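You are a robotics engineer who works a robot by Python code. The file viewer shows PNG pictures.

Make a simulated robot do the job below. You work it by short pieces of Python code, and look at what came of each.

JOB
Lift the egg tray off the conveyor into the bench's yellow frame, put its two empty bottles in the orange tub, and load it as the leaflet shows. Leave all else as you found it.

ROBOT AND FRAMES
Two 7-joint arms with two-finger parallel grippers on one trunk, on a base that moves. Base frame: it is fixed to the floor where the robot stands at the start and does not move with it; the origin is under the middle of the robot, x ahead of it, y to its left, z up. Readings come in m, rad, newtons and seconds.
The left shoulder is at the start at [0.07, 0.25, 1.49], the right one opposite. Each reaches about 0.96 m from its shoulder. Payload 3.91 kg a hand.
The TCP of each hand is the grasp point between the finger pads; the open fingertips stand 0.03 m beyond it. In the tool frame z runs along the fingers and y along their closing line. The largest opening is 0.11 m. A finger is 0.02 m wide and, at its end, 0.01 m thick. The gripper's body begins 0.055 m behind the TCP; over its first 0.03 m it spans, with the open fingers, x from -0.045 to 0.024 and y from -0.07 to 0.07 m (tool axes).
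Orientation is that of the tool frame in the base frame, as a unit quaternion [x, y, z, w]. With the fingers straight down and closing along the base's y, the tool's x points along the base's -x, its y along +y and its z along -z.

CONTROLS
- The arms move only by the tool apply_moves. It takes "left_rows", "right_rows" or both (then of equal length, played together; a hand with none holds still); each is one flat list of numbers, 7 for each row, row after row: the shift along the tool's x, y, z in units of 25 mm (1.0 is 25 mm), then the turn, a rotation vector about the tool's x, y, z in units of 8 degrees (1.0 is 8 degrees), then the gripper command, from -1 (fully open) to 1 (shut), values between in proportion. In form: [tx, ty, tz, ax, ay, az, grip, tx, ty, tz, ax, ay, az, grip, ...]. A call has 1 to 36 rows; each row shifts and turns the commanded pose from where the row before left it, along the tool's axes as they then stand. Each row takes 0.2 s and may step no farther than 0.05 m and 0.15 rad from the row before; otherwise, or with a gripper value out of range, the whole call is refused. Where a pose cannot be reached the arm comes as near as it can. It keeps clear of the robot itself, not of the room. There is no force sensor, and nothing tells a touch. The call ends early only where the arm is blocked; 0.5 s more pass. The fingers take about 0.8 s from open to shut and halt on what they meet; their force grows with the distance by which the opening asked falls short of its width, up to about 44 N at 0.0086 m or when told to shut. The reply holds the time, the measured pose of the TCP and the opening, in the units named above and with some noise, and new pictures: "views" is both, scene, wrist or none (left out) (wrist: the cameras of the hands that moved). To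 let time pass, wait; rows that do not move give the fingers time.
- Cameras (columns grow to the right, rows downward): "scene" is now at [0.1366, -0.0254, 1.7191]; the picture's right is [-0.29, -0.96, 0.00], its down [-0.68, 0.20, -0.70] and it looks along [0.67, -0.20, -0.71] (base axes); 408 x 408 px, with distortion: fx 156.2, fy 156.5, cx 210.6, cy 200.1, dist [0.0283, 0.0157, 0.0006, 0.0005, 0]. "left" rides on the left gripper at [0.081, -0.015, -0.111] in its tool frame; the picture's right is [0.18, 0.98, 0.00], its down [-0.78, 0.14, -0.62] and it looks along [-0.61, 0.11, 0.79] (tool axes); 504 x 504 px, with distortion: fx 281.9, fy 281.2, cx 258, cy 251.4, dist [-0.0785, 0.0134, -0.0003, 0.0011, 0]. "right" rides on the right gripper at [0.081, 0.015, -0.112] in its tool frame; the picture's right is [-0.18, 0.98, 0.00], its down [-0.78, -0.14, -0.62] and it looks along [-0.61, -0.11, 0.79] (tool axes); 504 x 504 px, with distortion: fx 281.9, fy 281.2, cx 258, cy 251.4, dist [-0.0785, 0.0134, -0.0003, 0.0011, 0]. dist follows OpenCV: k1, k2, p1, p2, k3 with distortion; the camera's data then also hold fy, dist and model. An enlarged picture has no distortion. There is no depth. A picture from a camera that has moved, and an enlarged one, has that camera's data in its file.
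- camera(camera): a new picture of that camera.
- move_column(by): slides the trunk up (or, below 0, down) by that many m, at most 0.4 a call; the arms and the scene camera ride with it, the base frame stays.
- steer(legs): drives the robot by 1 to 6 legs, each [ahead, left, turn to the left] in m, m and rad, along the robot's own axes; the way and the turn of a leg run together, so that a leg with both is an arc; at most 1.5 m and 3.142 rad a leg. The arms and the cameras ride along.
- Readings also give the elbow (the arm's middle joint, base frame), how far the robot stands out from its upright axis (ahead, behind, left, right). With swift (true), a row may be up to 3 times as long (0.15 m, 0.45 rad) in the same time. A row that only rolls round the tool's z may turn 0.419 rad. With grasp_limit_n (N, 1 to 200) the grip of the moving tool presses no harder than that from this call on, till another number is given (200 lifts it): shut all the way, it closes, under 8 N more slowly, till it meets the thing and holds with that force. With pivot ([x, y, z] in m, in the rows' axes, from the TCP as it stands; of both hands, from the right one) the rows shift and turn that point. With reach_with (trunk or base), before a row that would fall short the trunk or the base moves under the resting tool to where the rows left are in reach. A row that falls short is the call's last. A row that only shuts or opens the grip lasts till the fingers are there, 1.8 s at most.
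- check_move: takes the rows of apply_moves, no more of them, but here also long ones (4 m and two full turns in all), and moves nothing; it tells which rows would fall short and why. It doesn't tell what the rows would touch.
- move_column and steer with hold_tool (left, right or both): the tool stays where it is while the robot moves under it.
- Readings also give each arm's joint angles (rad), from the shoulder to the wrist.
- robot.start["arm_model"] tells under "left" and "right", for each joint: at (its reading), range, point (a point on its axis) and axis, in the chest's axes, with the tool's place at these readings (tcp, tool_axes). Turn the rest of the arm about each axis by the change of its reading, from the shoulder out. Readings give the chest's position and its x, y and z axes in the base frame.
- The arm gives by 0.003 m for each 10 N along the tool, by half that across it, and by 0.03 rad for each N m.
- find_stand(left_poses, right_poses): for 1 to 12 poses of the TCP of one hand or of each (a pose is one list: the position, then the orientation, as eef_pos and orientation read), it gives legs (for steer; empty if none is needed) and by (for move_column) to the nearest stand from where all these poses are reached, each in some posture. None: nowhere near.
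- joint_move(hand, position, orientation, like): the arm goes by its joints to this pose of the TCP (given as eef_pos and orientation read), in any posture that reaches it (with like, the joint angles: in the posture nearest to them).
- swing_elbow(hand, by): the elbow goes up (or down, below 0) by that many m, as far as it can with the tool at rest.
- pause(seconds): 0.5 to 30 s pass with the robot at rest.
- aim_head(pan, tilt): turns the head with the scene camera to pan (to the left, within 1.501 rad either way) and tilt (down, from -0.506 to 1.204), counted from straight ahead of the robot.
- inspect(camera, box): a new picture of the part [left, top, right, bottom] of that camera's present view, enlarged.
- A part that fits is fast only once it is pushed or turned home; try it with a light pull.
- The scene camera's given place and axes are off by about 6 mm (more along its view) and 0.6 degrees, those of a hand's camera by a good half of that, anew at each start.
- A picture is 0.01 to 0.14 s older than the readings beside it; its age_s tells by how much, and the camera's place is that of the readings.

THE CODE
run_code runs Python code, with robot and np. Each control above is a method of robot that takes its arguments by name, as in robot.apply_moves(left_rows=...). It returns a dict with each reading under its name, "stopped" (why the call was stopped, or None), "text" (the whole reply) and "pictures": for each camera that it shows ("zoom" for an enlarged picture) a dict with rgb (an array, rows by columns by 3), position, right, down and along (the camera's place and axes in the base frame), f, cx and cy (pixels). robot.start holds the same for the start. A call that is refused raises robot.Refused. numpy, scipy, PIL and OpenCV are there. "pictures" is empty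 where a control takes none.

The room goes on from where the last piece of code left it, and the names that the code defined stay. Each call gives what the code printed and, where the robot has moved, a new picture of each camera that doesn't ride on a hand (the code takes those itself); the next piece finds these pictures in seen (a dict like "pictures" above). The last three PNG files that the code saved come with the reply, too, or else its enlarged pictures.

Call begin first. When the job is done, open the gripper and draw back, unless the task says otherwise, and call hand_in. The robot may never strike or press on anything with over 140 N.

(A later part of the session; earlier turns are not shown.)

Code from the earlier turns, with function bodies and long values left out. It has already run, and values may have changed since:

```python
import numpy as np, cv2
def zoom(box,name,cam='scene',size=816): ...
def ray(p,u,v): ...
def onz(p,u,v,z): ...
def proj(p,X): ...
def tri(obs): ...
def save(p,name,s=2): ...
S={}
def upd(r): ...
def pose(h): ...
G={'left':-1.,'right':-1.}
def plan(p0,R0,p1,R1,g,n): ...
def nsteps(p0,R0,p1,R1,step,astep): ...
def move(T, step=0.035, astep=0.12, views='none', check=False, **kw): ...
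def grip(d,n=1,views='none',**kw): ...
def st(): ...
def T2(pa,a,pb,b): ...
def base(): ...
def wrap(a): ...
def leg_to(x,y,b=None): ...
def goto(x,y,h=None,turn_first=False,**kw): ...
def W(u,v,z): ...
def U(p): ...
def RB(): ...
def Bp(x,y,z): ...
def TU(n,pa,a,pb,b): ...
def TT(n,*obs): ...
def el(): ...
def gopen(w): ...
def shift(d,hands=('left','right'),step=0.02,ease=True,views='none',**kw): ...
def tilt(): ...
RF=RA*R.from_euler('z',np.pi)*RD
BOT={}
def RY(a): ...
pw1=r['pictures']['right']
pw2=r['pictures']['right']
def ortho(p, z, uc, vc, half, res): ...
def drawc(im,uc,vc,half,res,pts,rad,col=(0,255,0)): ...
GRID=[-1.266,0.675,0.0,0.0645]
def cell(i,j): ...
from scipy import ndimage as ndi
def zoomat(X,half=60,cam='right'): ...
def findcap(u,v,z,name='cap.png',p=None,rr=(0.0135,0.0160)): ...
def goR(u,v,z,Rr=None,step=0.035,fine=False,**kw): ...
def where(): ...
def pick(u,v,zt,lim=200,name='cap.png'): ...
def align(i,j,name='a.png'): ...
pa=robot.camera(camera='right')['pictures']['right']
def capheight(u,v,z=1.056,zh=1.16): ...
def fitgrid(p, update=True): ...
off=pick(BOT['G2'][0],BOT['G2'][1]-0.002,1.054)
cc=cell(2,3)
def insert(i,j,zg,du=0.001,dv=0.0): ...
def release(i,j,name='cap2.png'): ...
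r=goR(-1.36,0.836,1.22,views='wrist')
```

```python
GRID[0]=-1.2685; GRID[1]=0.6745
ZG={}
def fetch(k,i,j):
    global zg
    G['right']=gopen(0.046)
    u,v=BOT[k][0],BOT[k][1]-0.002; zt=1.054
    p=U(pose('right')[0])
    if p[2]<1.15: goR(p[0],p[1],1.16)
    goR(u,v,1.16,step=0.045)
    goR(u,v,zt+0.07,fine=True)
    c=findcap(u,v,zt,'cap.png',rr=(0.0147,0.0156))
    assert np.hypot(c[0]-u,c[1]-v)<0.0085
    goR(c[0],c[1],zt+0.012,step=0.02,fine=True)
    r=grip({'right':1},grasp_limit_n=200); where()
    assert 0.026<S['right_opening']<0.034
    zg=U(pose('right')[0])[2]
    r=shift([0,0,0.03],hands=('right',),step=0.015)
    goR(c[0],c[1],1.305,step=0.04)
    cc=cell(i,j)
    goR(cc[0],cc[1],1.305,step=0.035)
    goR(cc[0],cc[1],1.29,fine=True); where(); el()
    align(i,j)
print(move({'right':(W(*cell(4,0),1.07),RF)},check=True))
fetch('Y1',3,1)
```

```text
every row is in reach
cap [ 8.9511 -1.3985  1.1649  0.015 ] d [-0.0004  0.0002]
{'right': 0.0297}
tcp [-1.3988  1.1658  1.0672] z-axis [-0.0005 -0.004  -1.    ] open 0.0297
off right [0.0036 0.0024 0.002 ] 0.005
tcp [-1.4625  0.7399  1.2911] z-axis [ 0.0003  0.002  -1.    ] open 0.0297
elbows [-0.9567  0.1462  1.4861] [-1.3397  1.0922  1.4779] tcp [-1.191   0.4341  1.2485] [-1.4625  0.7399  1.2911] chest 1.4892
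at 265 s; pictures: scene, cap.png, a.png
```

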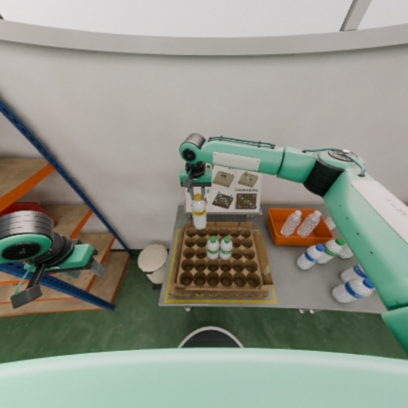

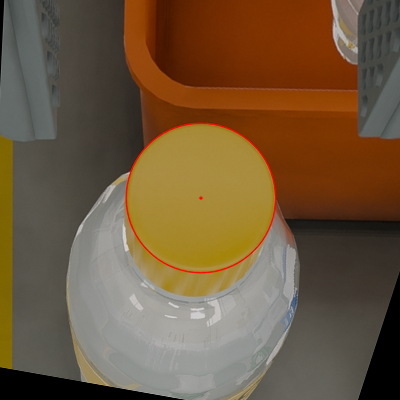

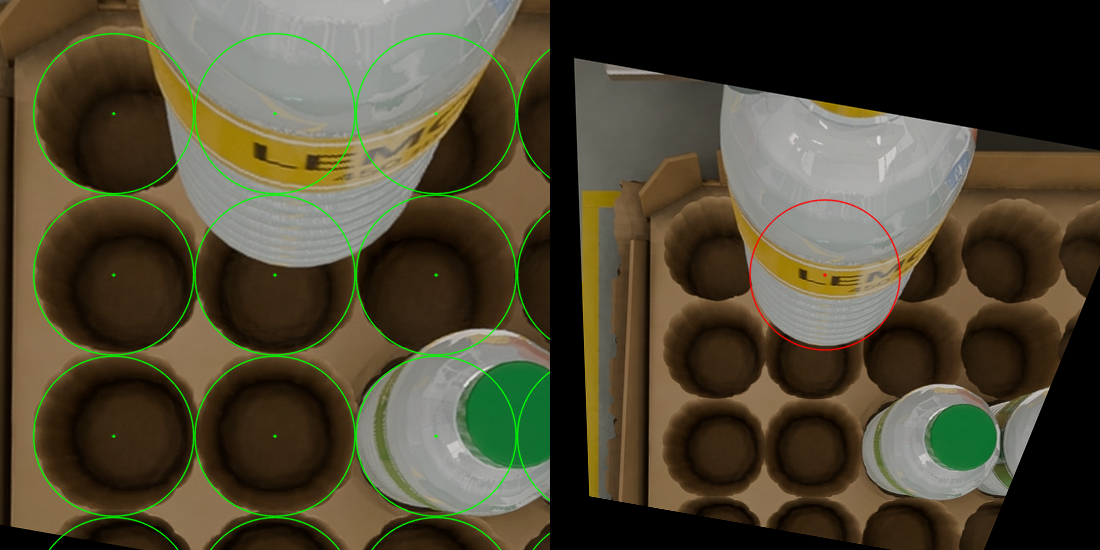

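```python
insert(3,1,zg+0.001,du=0.0005,dv=-0.0005)
release(3,1)
fetch('Y2',1,4)
```

```text
tcp [-1.4616  0.7402  1.1405] z-axis [-0.002   0.0003 -1.    ] open 0.0297
tcp [-1.461   0.7381  1.0889] z-axis [-0.0006  0.0102 -0.9999] open 0.0297
tcp [-1.4622  0.739   1.0728] z-axis [ 0.0008  0.0059 -1.    ] open 0.0297
{'right': 0.0448}
tcp [-1.4612  0.7375  1.0732] z-axis [ 0.0006 -0.0102 -0.9999] open 0.0448
cap [ 8.8984 -1.4622  0.7386  0.015 ] d [-0.0002 -0.0004]
cap [ 7.923  -1.2809  1.5681  0.0152] d [-0.0034  0.0034]
{'right': 0.0296}
tcp [-1.28    1.568   1.0662] z-axis [ 0.004  -0.0005 -1.    ] open 0.0296
off right [-0.0003 -0.0007 -0.0043] 0.001
tcp [-1.3316  0.9343  1.2905] z-axis [ 0.  0. -1.] open 0.0296
elbows [-0.9574  0.1463  1.4827] [-1.2523  1.2965  1.448 ] tcp [-1.1904  0.4343  1.2483] [-1.3316  0.9343  1.2905] chest 1.4853
at 292 s; pictures: scene, cap2.png, cap.png, a.png
```

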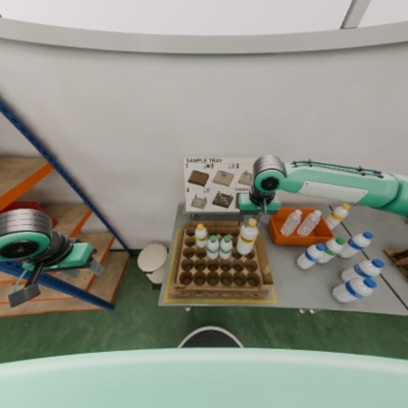

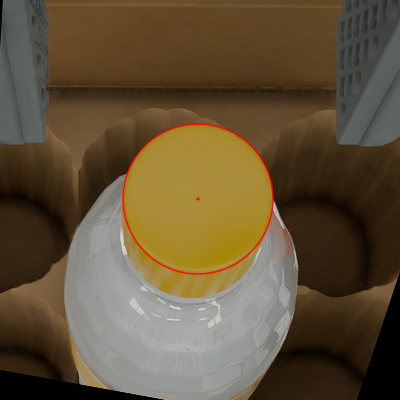

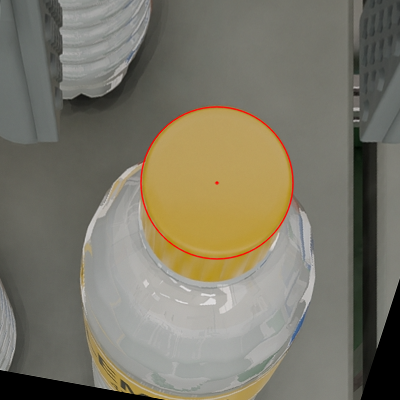

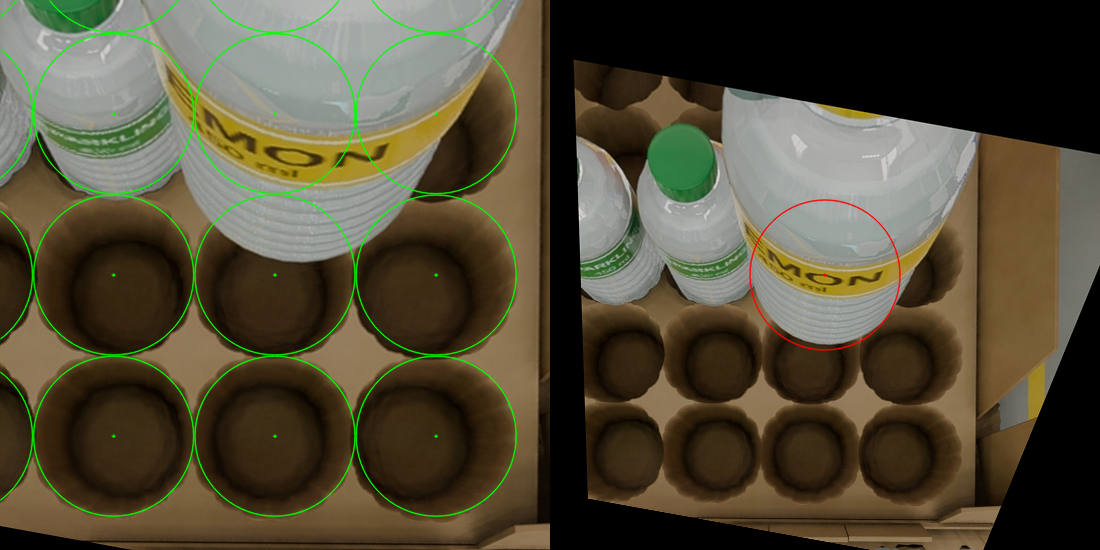

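```python
insert(1,4,zg+0.001,du=0.0005,dv=-0.0005)
release(1,4)
fetch('B1',4,0)
```

```text
tcp [-1.3339  0.9335  1.1414] z-axis [ 0.  0. -1.] open 0.0296
tcp [-1.3313  0.9315  1.0894] z-axis [ 0.0059 -0.0008 -1.    ] open 0.0296
tcp [-1.3316  0.9322  1.0716] z-axis [ 0.  0. -1.] open 0.0296
{'right': 0.0448}
tcp [-1.3333  0.9314  1.0703] z-axis [-0.0099  0.0013 -1.    ] open 0.0448
cap [ 8.6946 -1.3338  0.9301  0.015 ] d [-0.0008 -0.0024]
cap [ 9.2098 -1.3655  1.2871  0.015 ] d [0.0004 0.0002]
{'right': 0.0293}
tcp [-1.3645  1.2872  1.0667] z-axis [ 0.0077 -0.0031 -1.    ] open 0.0293
off right [ 0.0038 -0.0028 -0.0036] 0.003
tcp [-1.5276  0.6746  1.29  ] z-axis [-0.0005 -0.004  -1.    ] open 0.0294
elbows [-0.9566  0.1454  1.4878] [-1.3388  0.9967  1.4626] tcp [-1.1908  0.4304  1.2488] [-1.5276  0.6746  1.29  ] chest 1.4919
at 318 s; pictures: scene, cap2.png, cap.png, a.png
```

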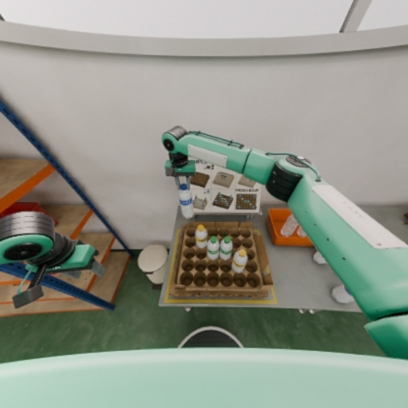

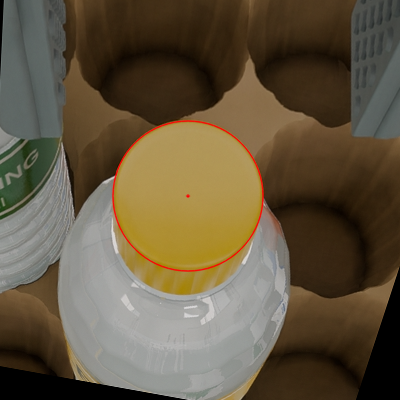

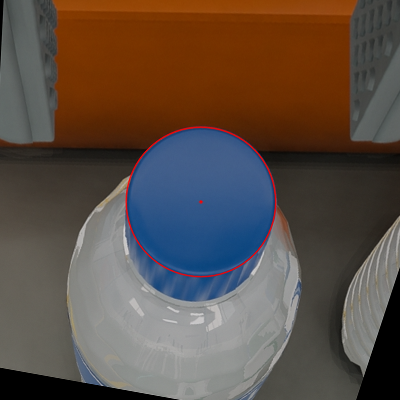

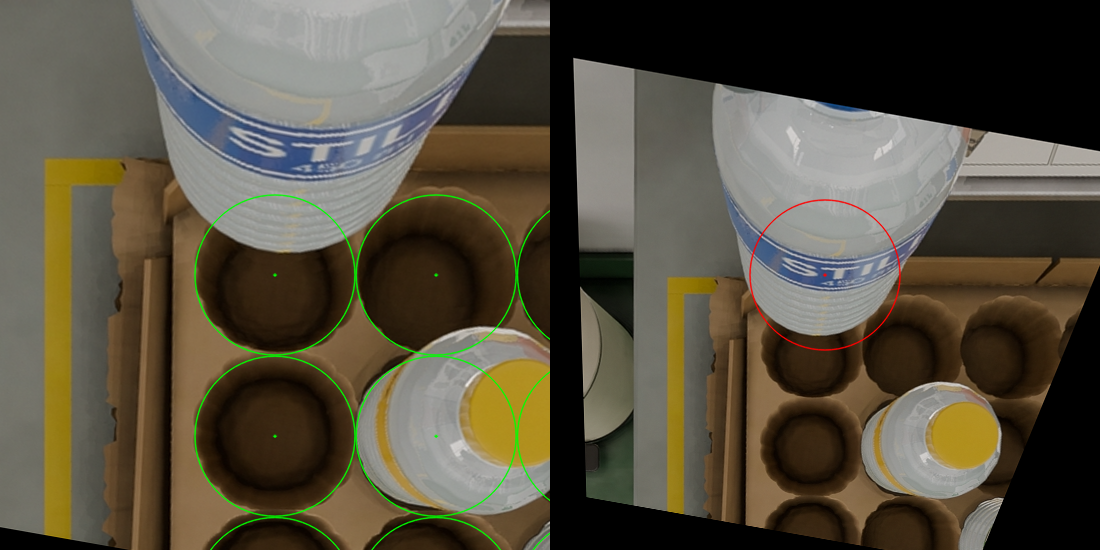

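```python
cc=cell(4,0)
goR(cc[0]+0.002,cc[1]+0.001,1.14,step=0.025,fine=True); where()
align(4,0)
zoom([165,190,235,260],'b.png')
```

```text
tcp [-1.5243  0.6758  1.1404] z-axis [ 0.002  -0.0003 -1.    ] open 0.0294
at 321 s; pictures: scene, a.png, b.png
```

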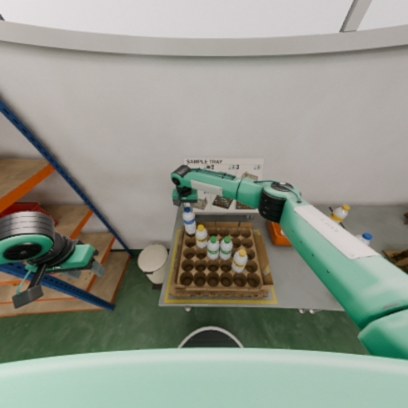

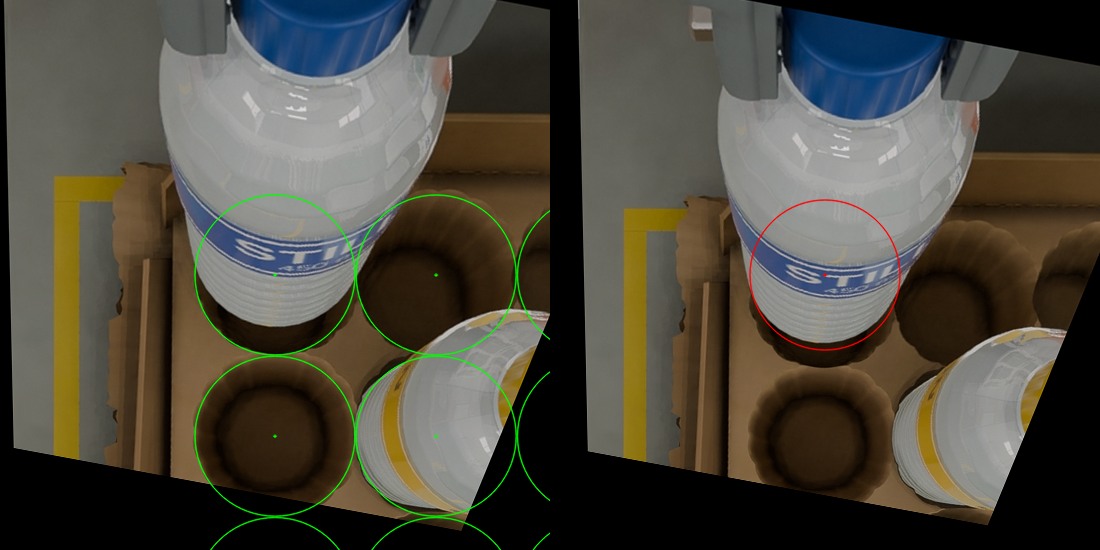

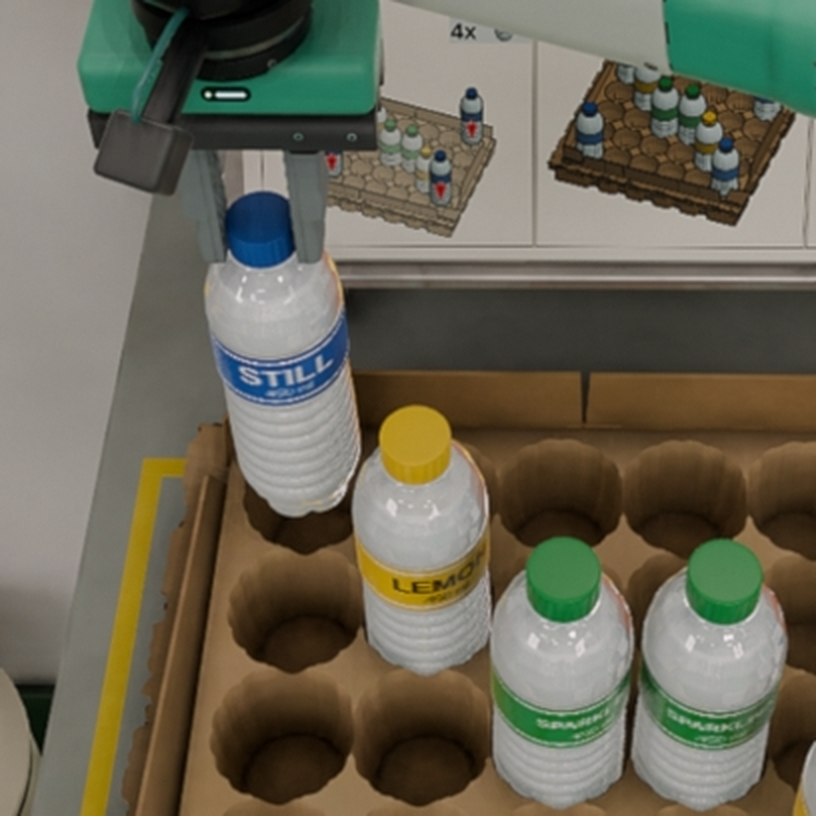

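```python
insert(4,0,zg+0.001,du=0.0015,dv=0.0)
release(4,0)
fetch('B4',4,5)
```

```text
tcp [-1.5242  0.675   1.142 ] z-axis [ 0.0023  0.0017 -1.    ] open 0.0294
tcp [-1.5271  0.6758  1.0899] z-axis [ 0.0033  0.0096 -0.9999] open 0.0294
tcp [-1.5231  0.6744  1.0719] z-axis [-0.0043  0.0127 -0.9999] open 0.0294
{'right': 0.0444}
tcp [-1.5239  0.6746  1.0701] z-axis [-0.0055 -0.0114 -0.9999] open 0.0444
cap [ 8.0308 -1.5279  0.6771  0.015 ] d [-0.0014  0.0026]
off right [-0.0019  0.0052  0.0037] 0.006
cap [ 7.9775 -1.4303  1.53    0.015 ] d [-0.0014  0.0026]
{'right': 0.0299}
tcp [-1.4308  1.53    1.066 ] z-axis [ 0.0037 -0.0025 -1.    ] open 0.0299
off right [-0.0041  0.0031 -0.0049] 0.005
tcp [-1.5288  0.9963  1.2908] z-axis [ 0.0057 -0.0028 -1.    ] open 0.0298
elbows [-0.9572  0.1439  1.4867] [-1.2711  1.2694  1.4727] tcp [-1.1916  0.4326  1.2483] [-1.5288  0.9963  1.2908] chest 1.4868
at 348 s; pictures: scene, cap2.png, cap.png, a.png
```

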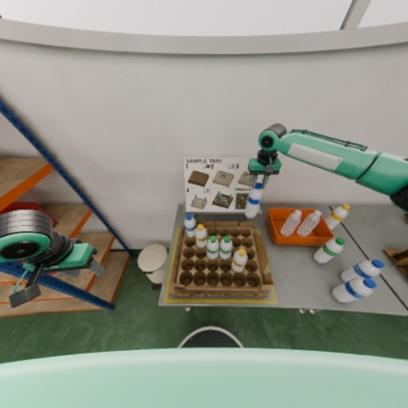

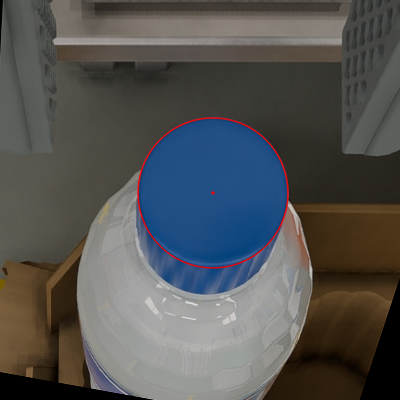

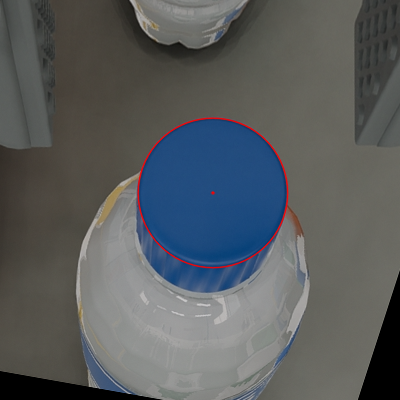

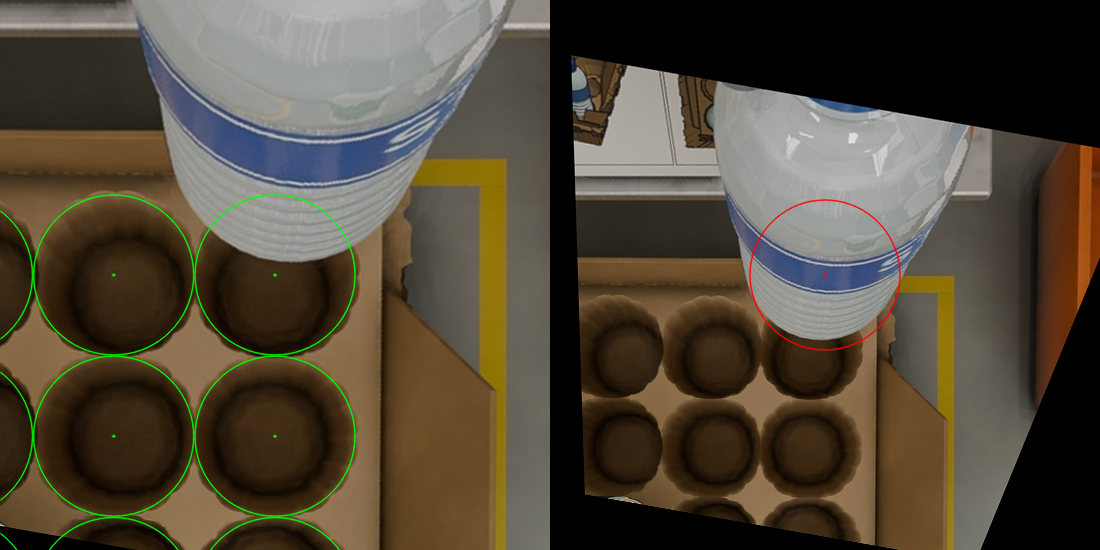

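```python
insert(4,5,zg+0.001,du=0.0,dv=0.0005)
release(4,5)
r=move({'left':(W(-1.17,0.30,1.25),None)}); el()
fetch('B2',0,0)
```

```text
tcp [-1.5268  0.9969  1.1398] z-axis [ 0.0065  0.0031 -1.    ] open 0.0298
tcp [-1.5254  0.9993  1.0905] z-axis [ 0.0077 -0.0031 -1.    ] open 0.0298
tcp [-1.5262  0.9976  1.0719] z-axis [-0.0074  0.005  -1.    ] open 0.0298
{'right': 0.0438}
tcp [-1.5268  0.9958  1.071 ] z-axis [-0.0045 -0.0034 -1.    ] open 0.0438
cap [ 8.1419 -1.5249  0.9956  0.015 ] d [ 0.0016 -0.0014]
off left [0.0018 0.0024 0.0036] 0.0
elbows [-0.8402  0.1646  1.558 ] [-1.2712  1.2561  1.3999] tcp [-1.1676  0.3019  1.2536] [-1.528   0.9944  1.1267] chest 1.4874
cap [ 7.3498 -1.2255  1.393   0.015 ] d [-0.003   0.0022]
{'right': 0.0297}
tcp [-1.2251  1.3943  1.065 ] z-axis [-0.0012  0.0062 -1.    ] open 0.0297
off right [ 0.0048 -0.0033  0.0004] 0.003
off right [-0.0044 -0.001  -0.0002] 0.001
tcp [-1.2683  0.6733  1.2903] z-axis [ 0.  0. -1.] open 0.0297
elbows [-0.8405  0.1642  1.5513] [-1.34    1.0352  1.4249] tcp [-1.1674  0.303   1.2526] [-1.2683  0.6733  1.2903] chest 1.4867
at 377 s; pictures: scene, cap2.png, cap.png, a.png
```

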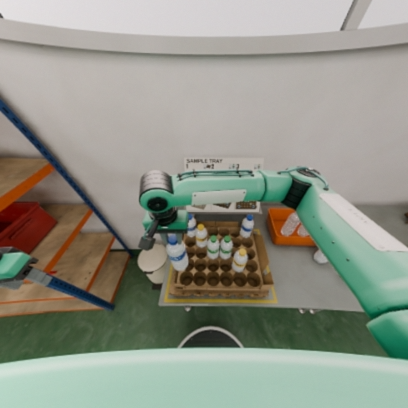

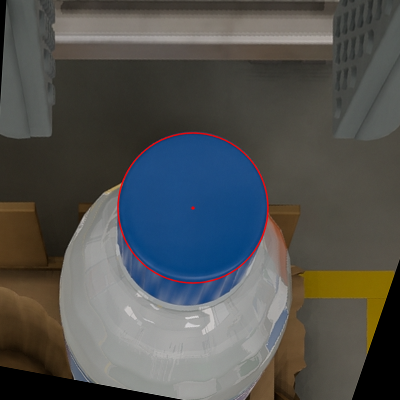

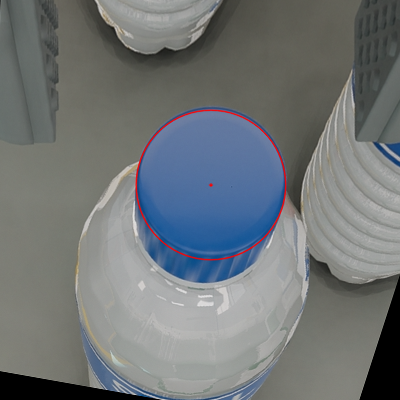

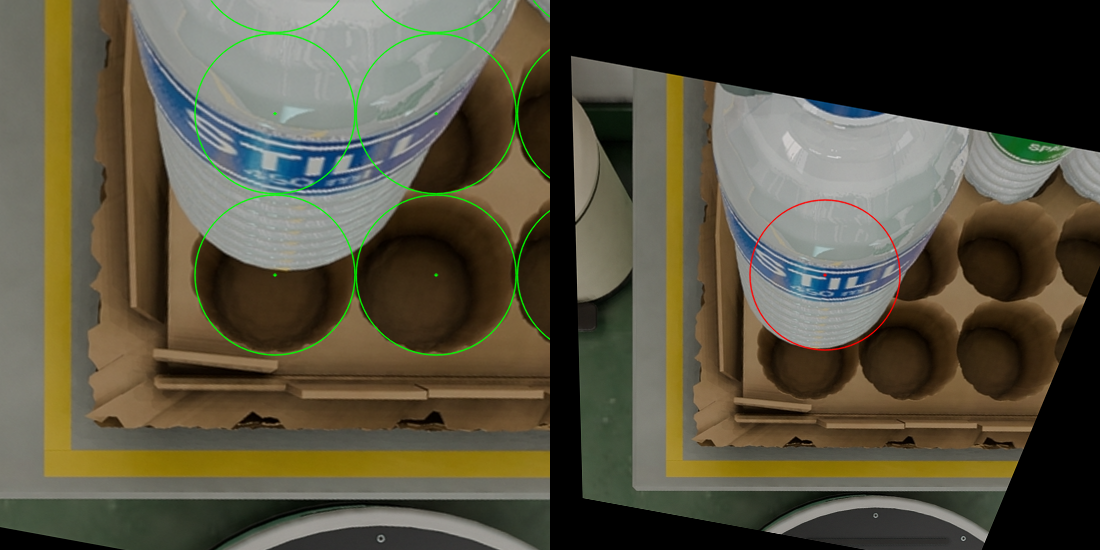

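```python
insert(0,0,zg+0.001,du=-0.0015,dv=0.0005)
release(0,0)
fetch('B3',0,5)
```

```text
tcp [-1.2702  0.6754  1.1399] z-axis [ 0.  0. -1.] open 0.0297
tcp [-1.2686  0.6744  1.0897] z-axis [-0.0032  0.0065 -1.    ] open 0.0297
tcp [-1.2708  0.6761  1.071 ] z-axis [ 0.0023  0.0017 -1.    ] open 0.0297
{'right': 0.0437}
tcp [-1.2698  0.6741  1.0694] z-axis [ 0.0051 -0.0068 -1.    ] open 0.0437
cap [ 9.0635 -1.2711  0.6739  0.015 ] d [-0.0026 -0.0006]
off right [-0.0019 -0.0006 -0.0069] 0.013
cap [ 7.875  -1.3017  1.4785  0.015 ] d [-0.0024  0.0036]
{'right': 0.0295}
tcp [-1.3011  1.4802  1.0667] z-axis [-0.0032  0.0065 -1.    ] open 0.0295
off right [-0.0056 -0.002   0.0003] 0.009
tcp [-1.2666  0.9957  1.2884] z-axis [ 0.0085  0.0029 -1.    ] open 0.0295
elbows [-0.8378  0.164   1.552 ] [-1.1905  1.3537  1.4384] tcp [-1.1678  0.3045  1.2536] [-1.2666  0.9957  1.2884] chest 1.4836
at 404 s; pictures: scene, cap2.png, cap.png, a.png
```

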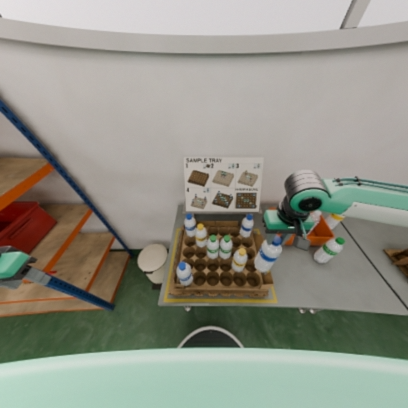

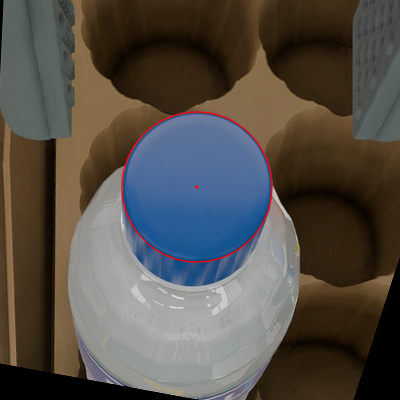

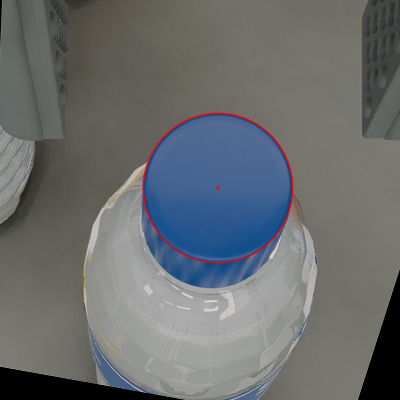

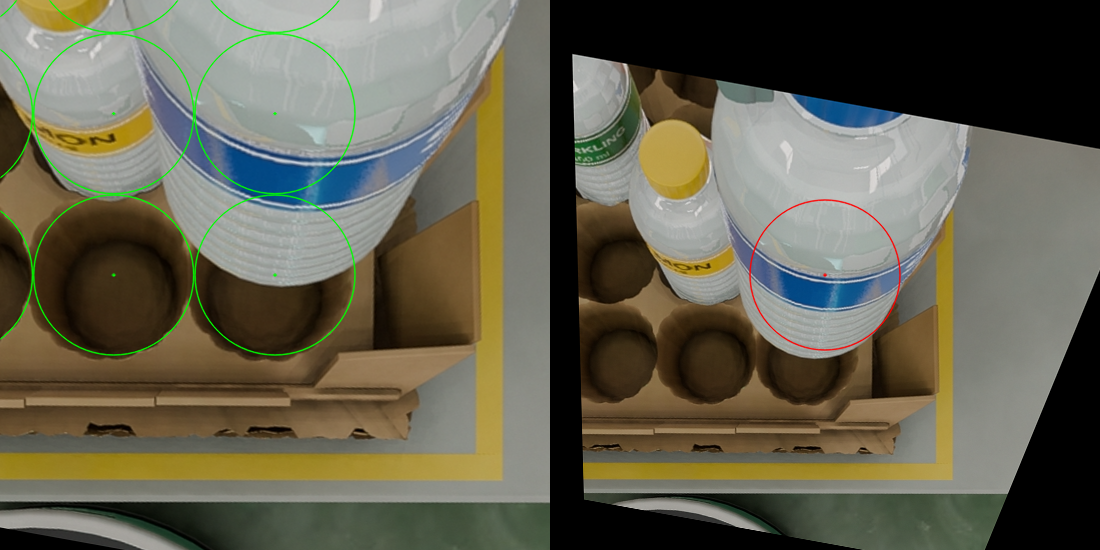

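```python
cc=cell(0,5)
goR(cc[0]-0.001,cc[1]+0.001,1.175,step=0.025,fine=True); where()
align(0,5)
```

```text
tcp [-1.2696  0.9966  1.1747] z-axis [-0.002   0.0003 -1.    ] open 0.0295
at 406 s; pictures: scene, a.png
```

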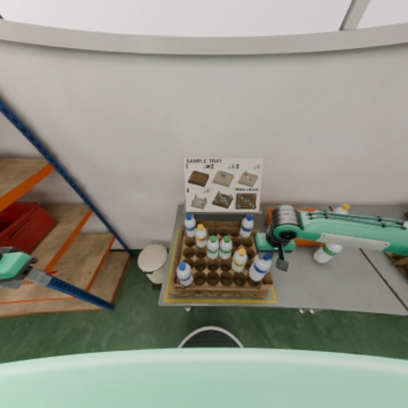

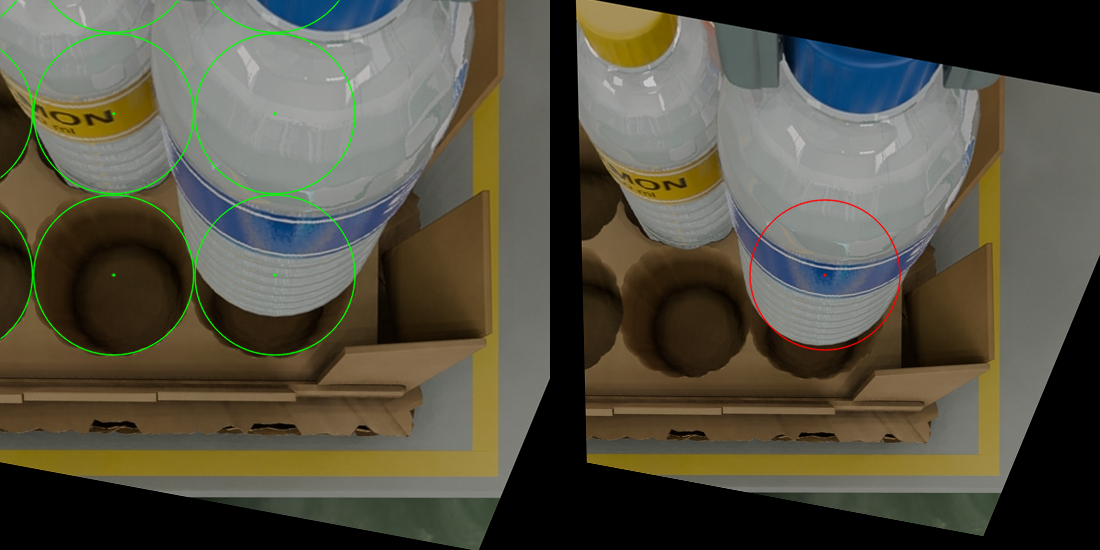

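```python
insert(0,5,zg+0.001,du=-0.001,dv=0.0005)
release(0,5)
goR(cc[0],cc[1],1.25)
G['right']=-1.
r=goR(-1.27,0.84,1.36,views='wrist'); pf1=r['pictures']['right']; save(pf1,'a.png',1.6); fitgrid(pf1)
r=goR(-1.25,1.30,1.36,views='wrist'); pf2=r['pictures']['right']; save(pf2,'b.png',1.6)
r=goR(-1.18,1.40,1.33)
zF=zoom([160,150,290,315],'c.png')
```

```text
tcp [-1.2702  0.9981  1.1406] z-axis [-0.0093 -0.0088 -0.9999] open 0.0295
tcp [-1.2696  0.997   1.0898] z-axis [ 0.0023  0.0017 -1.    ] open 0.0295
tcp [-1.2676  0.998   1.0731] z-axis [ 0.0022  0.0017 -1.    ] open 0.0295
{'right': 0.0445}
tcp [-1.2682  0.9995  1.072 ] z-axis [ 0.0022  0.0017 -1.    ] open 0.0445
cap [ 8.6025 -1.2679  0.9954  0.015 ] d [ 0.0006 -0.0016]
grid fit [6.9939 0.0025 0.001 ] 591
off right [0.0012 0.0025 0.0029] 0.009
at 422 s; pictures: scene, a.png, b.png, c.png
```

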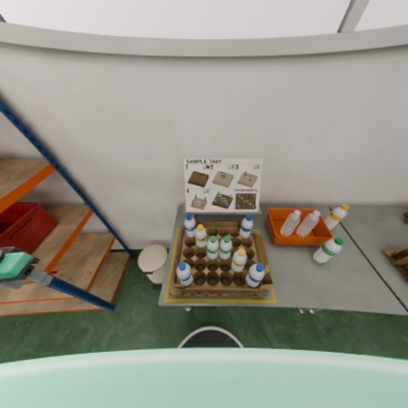

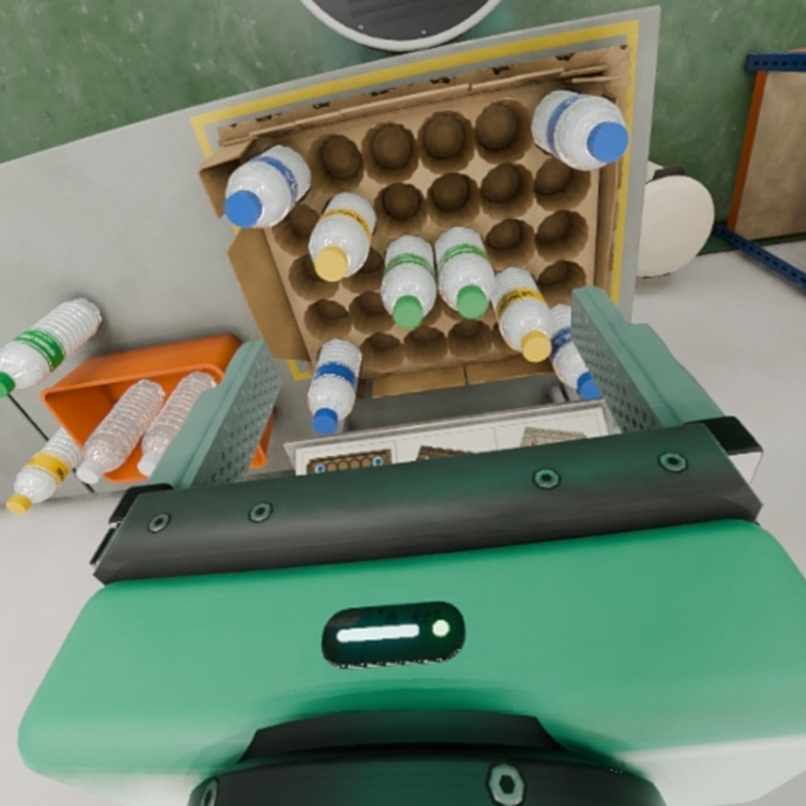

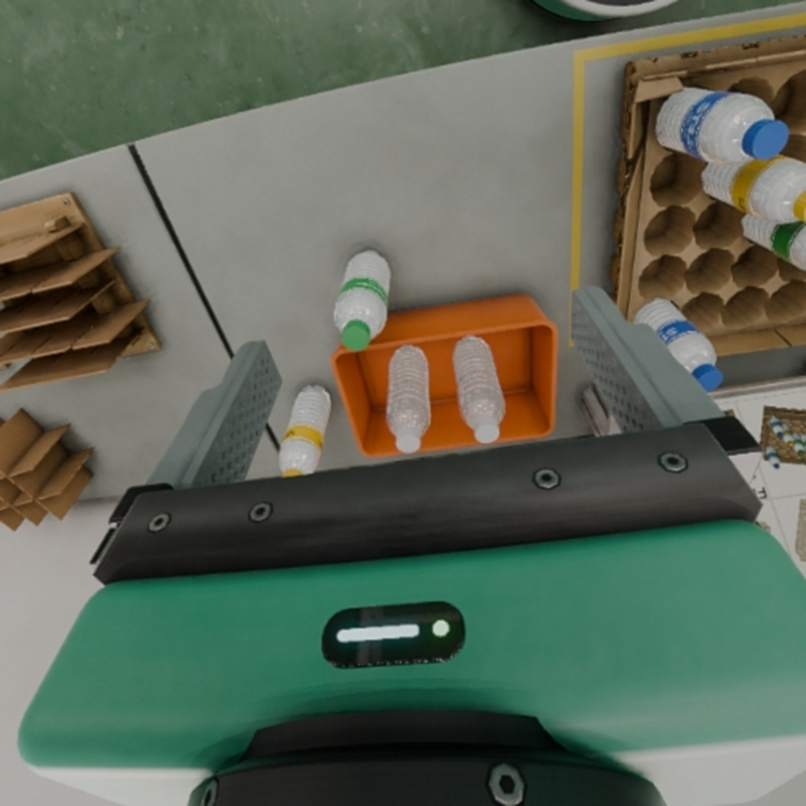

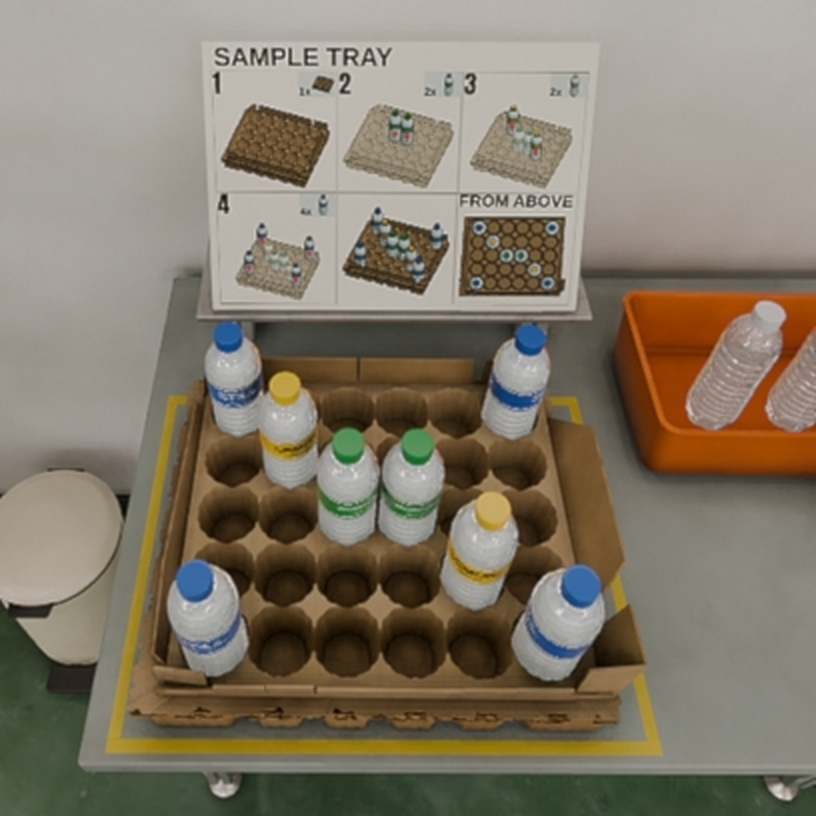

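```python
for n,a,b,ij in [('blue FL',(606,143),(193,575),(0,0)),('blue FR',(242,208),(581,581),(0,5)),('blue BR',(324,423),(531,335),(4,5)),('yel near',(330,264),(493,505),(1,4)),('yel far',(537,347),(284,384),(3,1)),('green L',(472,302),(348,441),(2,2)),('green R',(407,313),(419,442),(2,3))]:
    X=TT(n,(pf1,*a,1.6),(zF,*b,2)); print('   off cell',X[:2]-cell(*ij))
print('spare G3',U(onz(pf2,355/1.6,336/1.6,1.054)),BOT['G3'])
grip({'left':-1,'right':-1})
q=W(-0.55,0.8,0); r=goto(q[0],q[1])
zoom([150,130,300,280],'a.png')
r=upd(robot.steer(legs=[[0,0,1.6]]))
r=upd(robot.aim_head(pan=1.0,tilt=0.55)); save(r['pictures']['scene'],'b.png')
zoom([130,140,290,300],'c.png')
```

```text
blue FL [-1.2733  0.6735  1.0452] [0.0012, 0.0012]
   off cell [-0.0048 -0.001 ]
blue FR [-1.267   0.9983  1.0521] [0.0018, 0.0018]
   off cell [0.0015 0.0013]
blue BR [-1.5451  1.0088  1.0283] [0.0016, 0.0016]
   off cell [-0.0186  0.0118]
yel near [-1.3292  0.9315  1.0633] [0.0014, 0.0014]
   off cell [ 0.0038 -0.001 ]
yel far [-1.4548  0.742   1.0648] [0.0009, 0.0009]
   off cell [0.0072 0.003 ]
green L [-1.3837  0.8048  1.079 ] [0.0, 0.0]
   off cell [0.0138 0.0013]
green R [-1.3884  0.8696  1.07  ] [0.0013, 0.0013]
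   off cell [0.0091 0.0016]
spare G3 [-1.3933  1.3899  1.054 ] [-1.3971  1.3923  1.0537]
{'left': 0.11, 'right': 0.1104}
base [-0.7412  0.6293 -2.867 ]
at 432 s; pictures: scene, a.png, b.png, c.png
```

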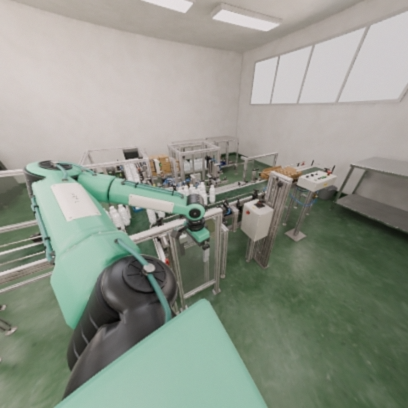

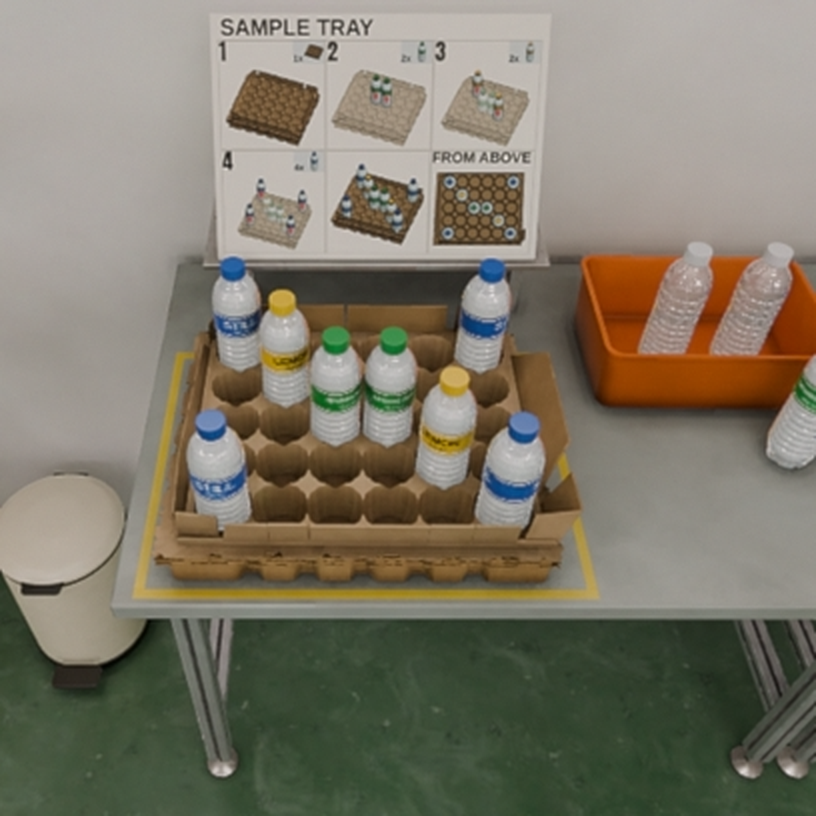

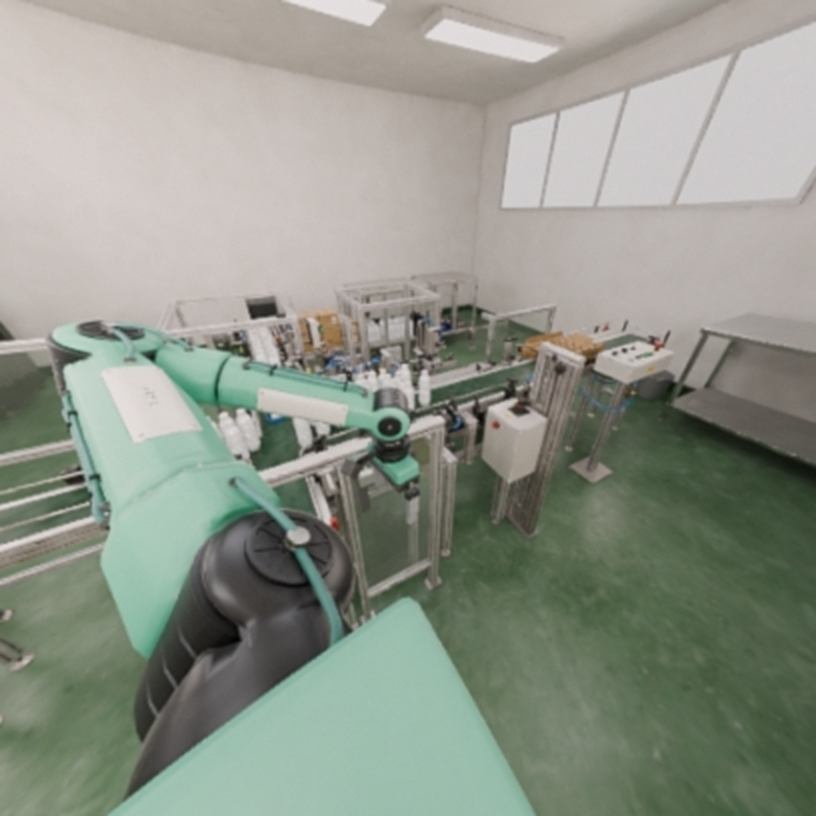

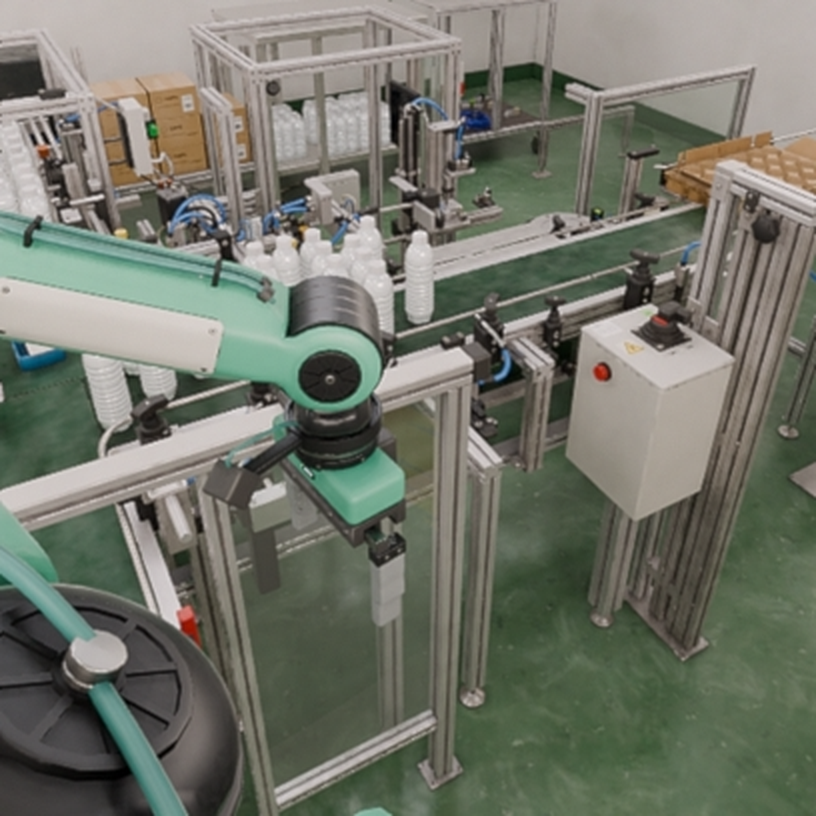

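Request:
hand_in()

```text
Handed in.
```

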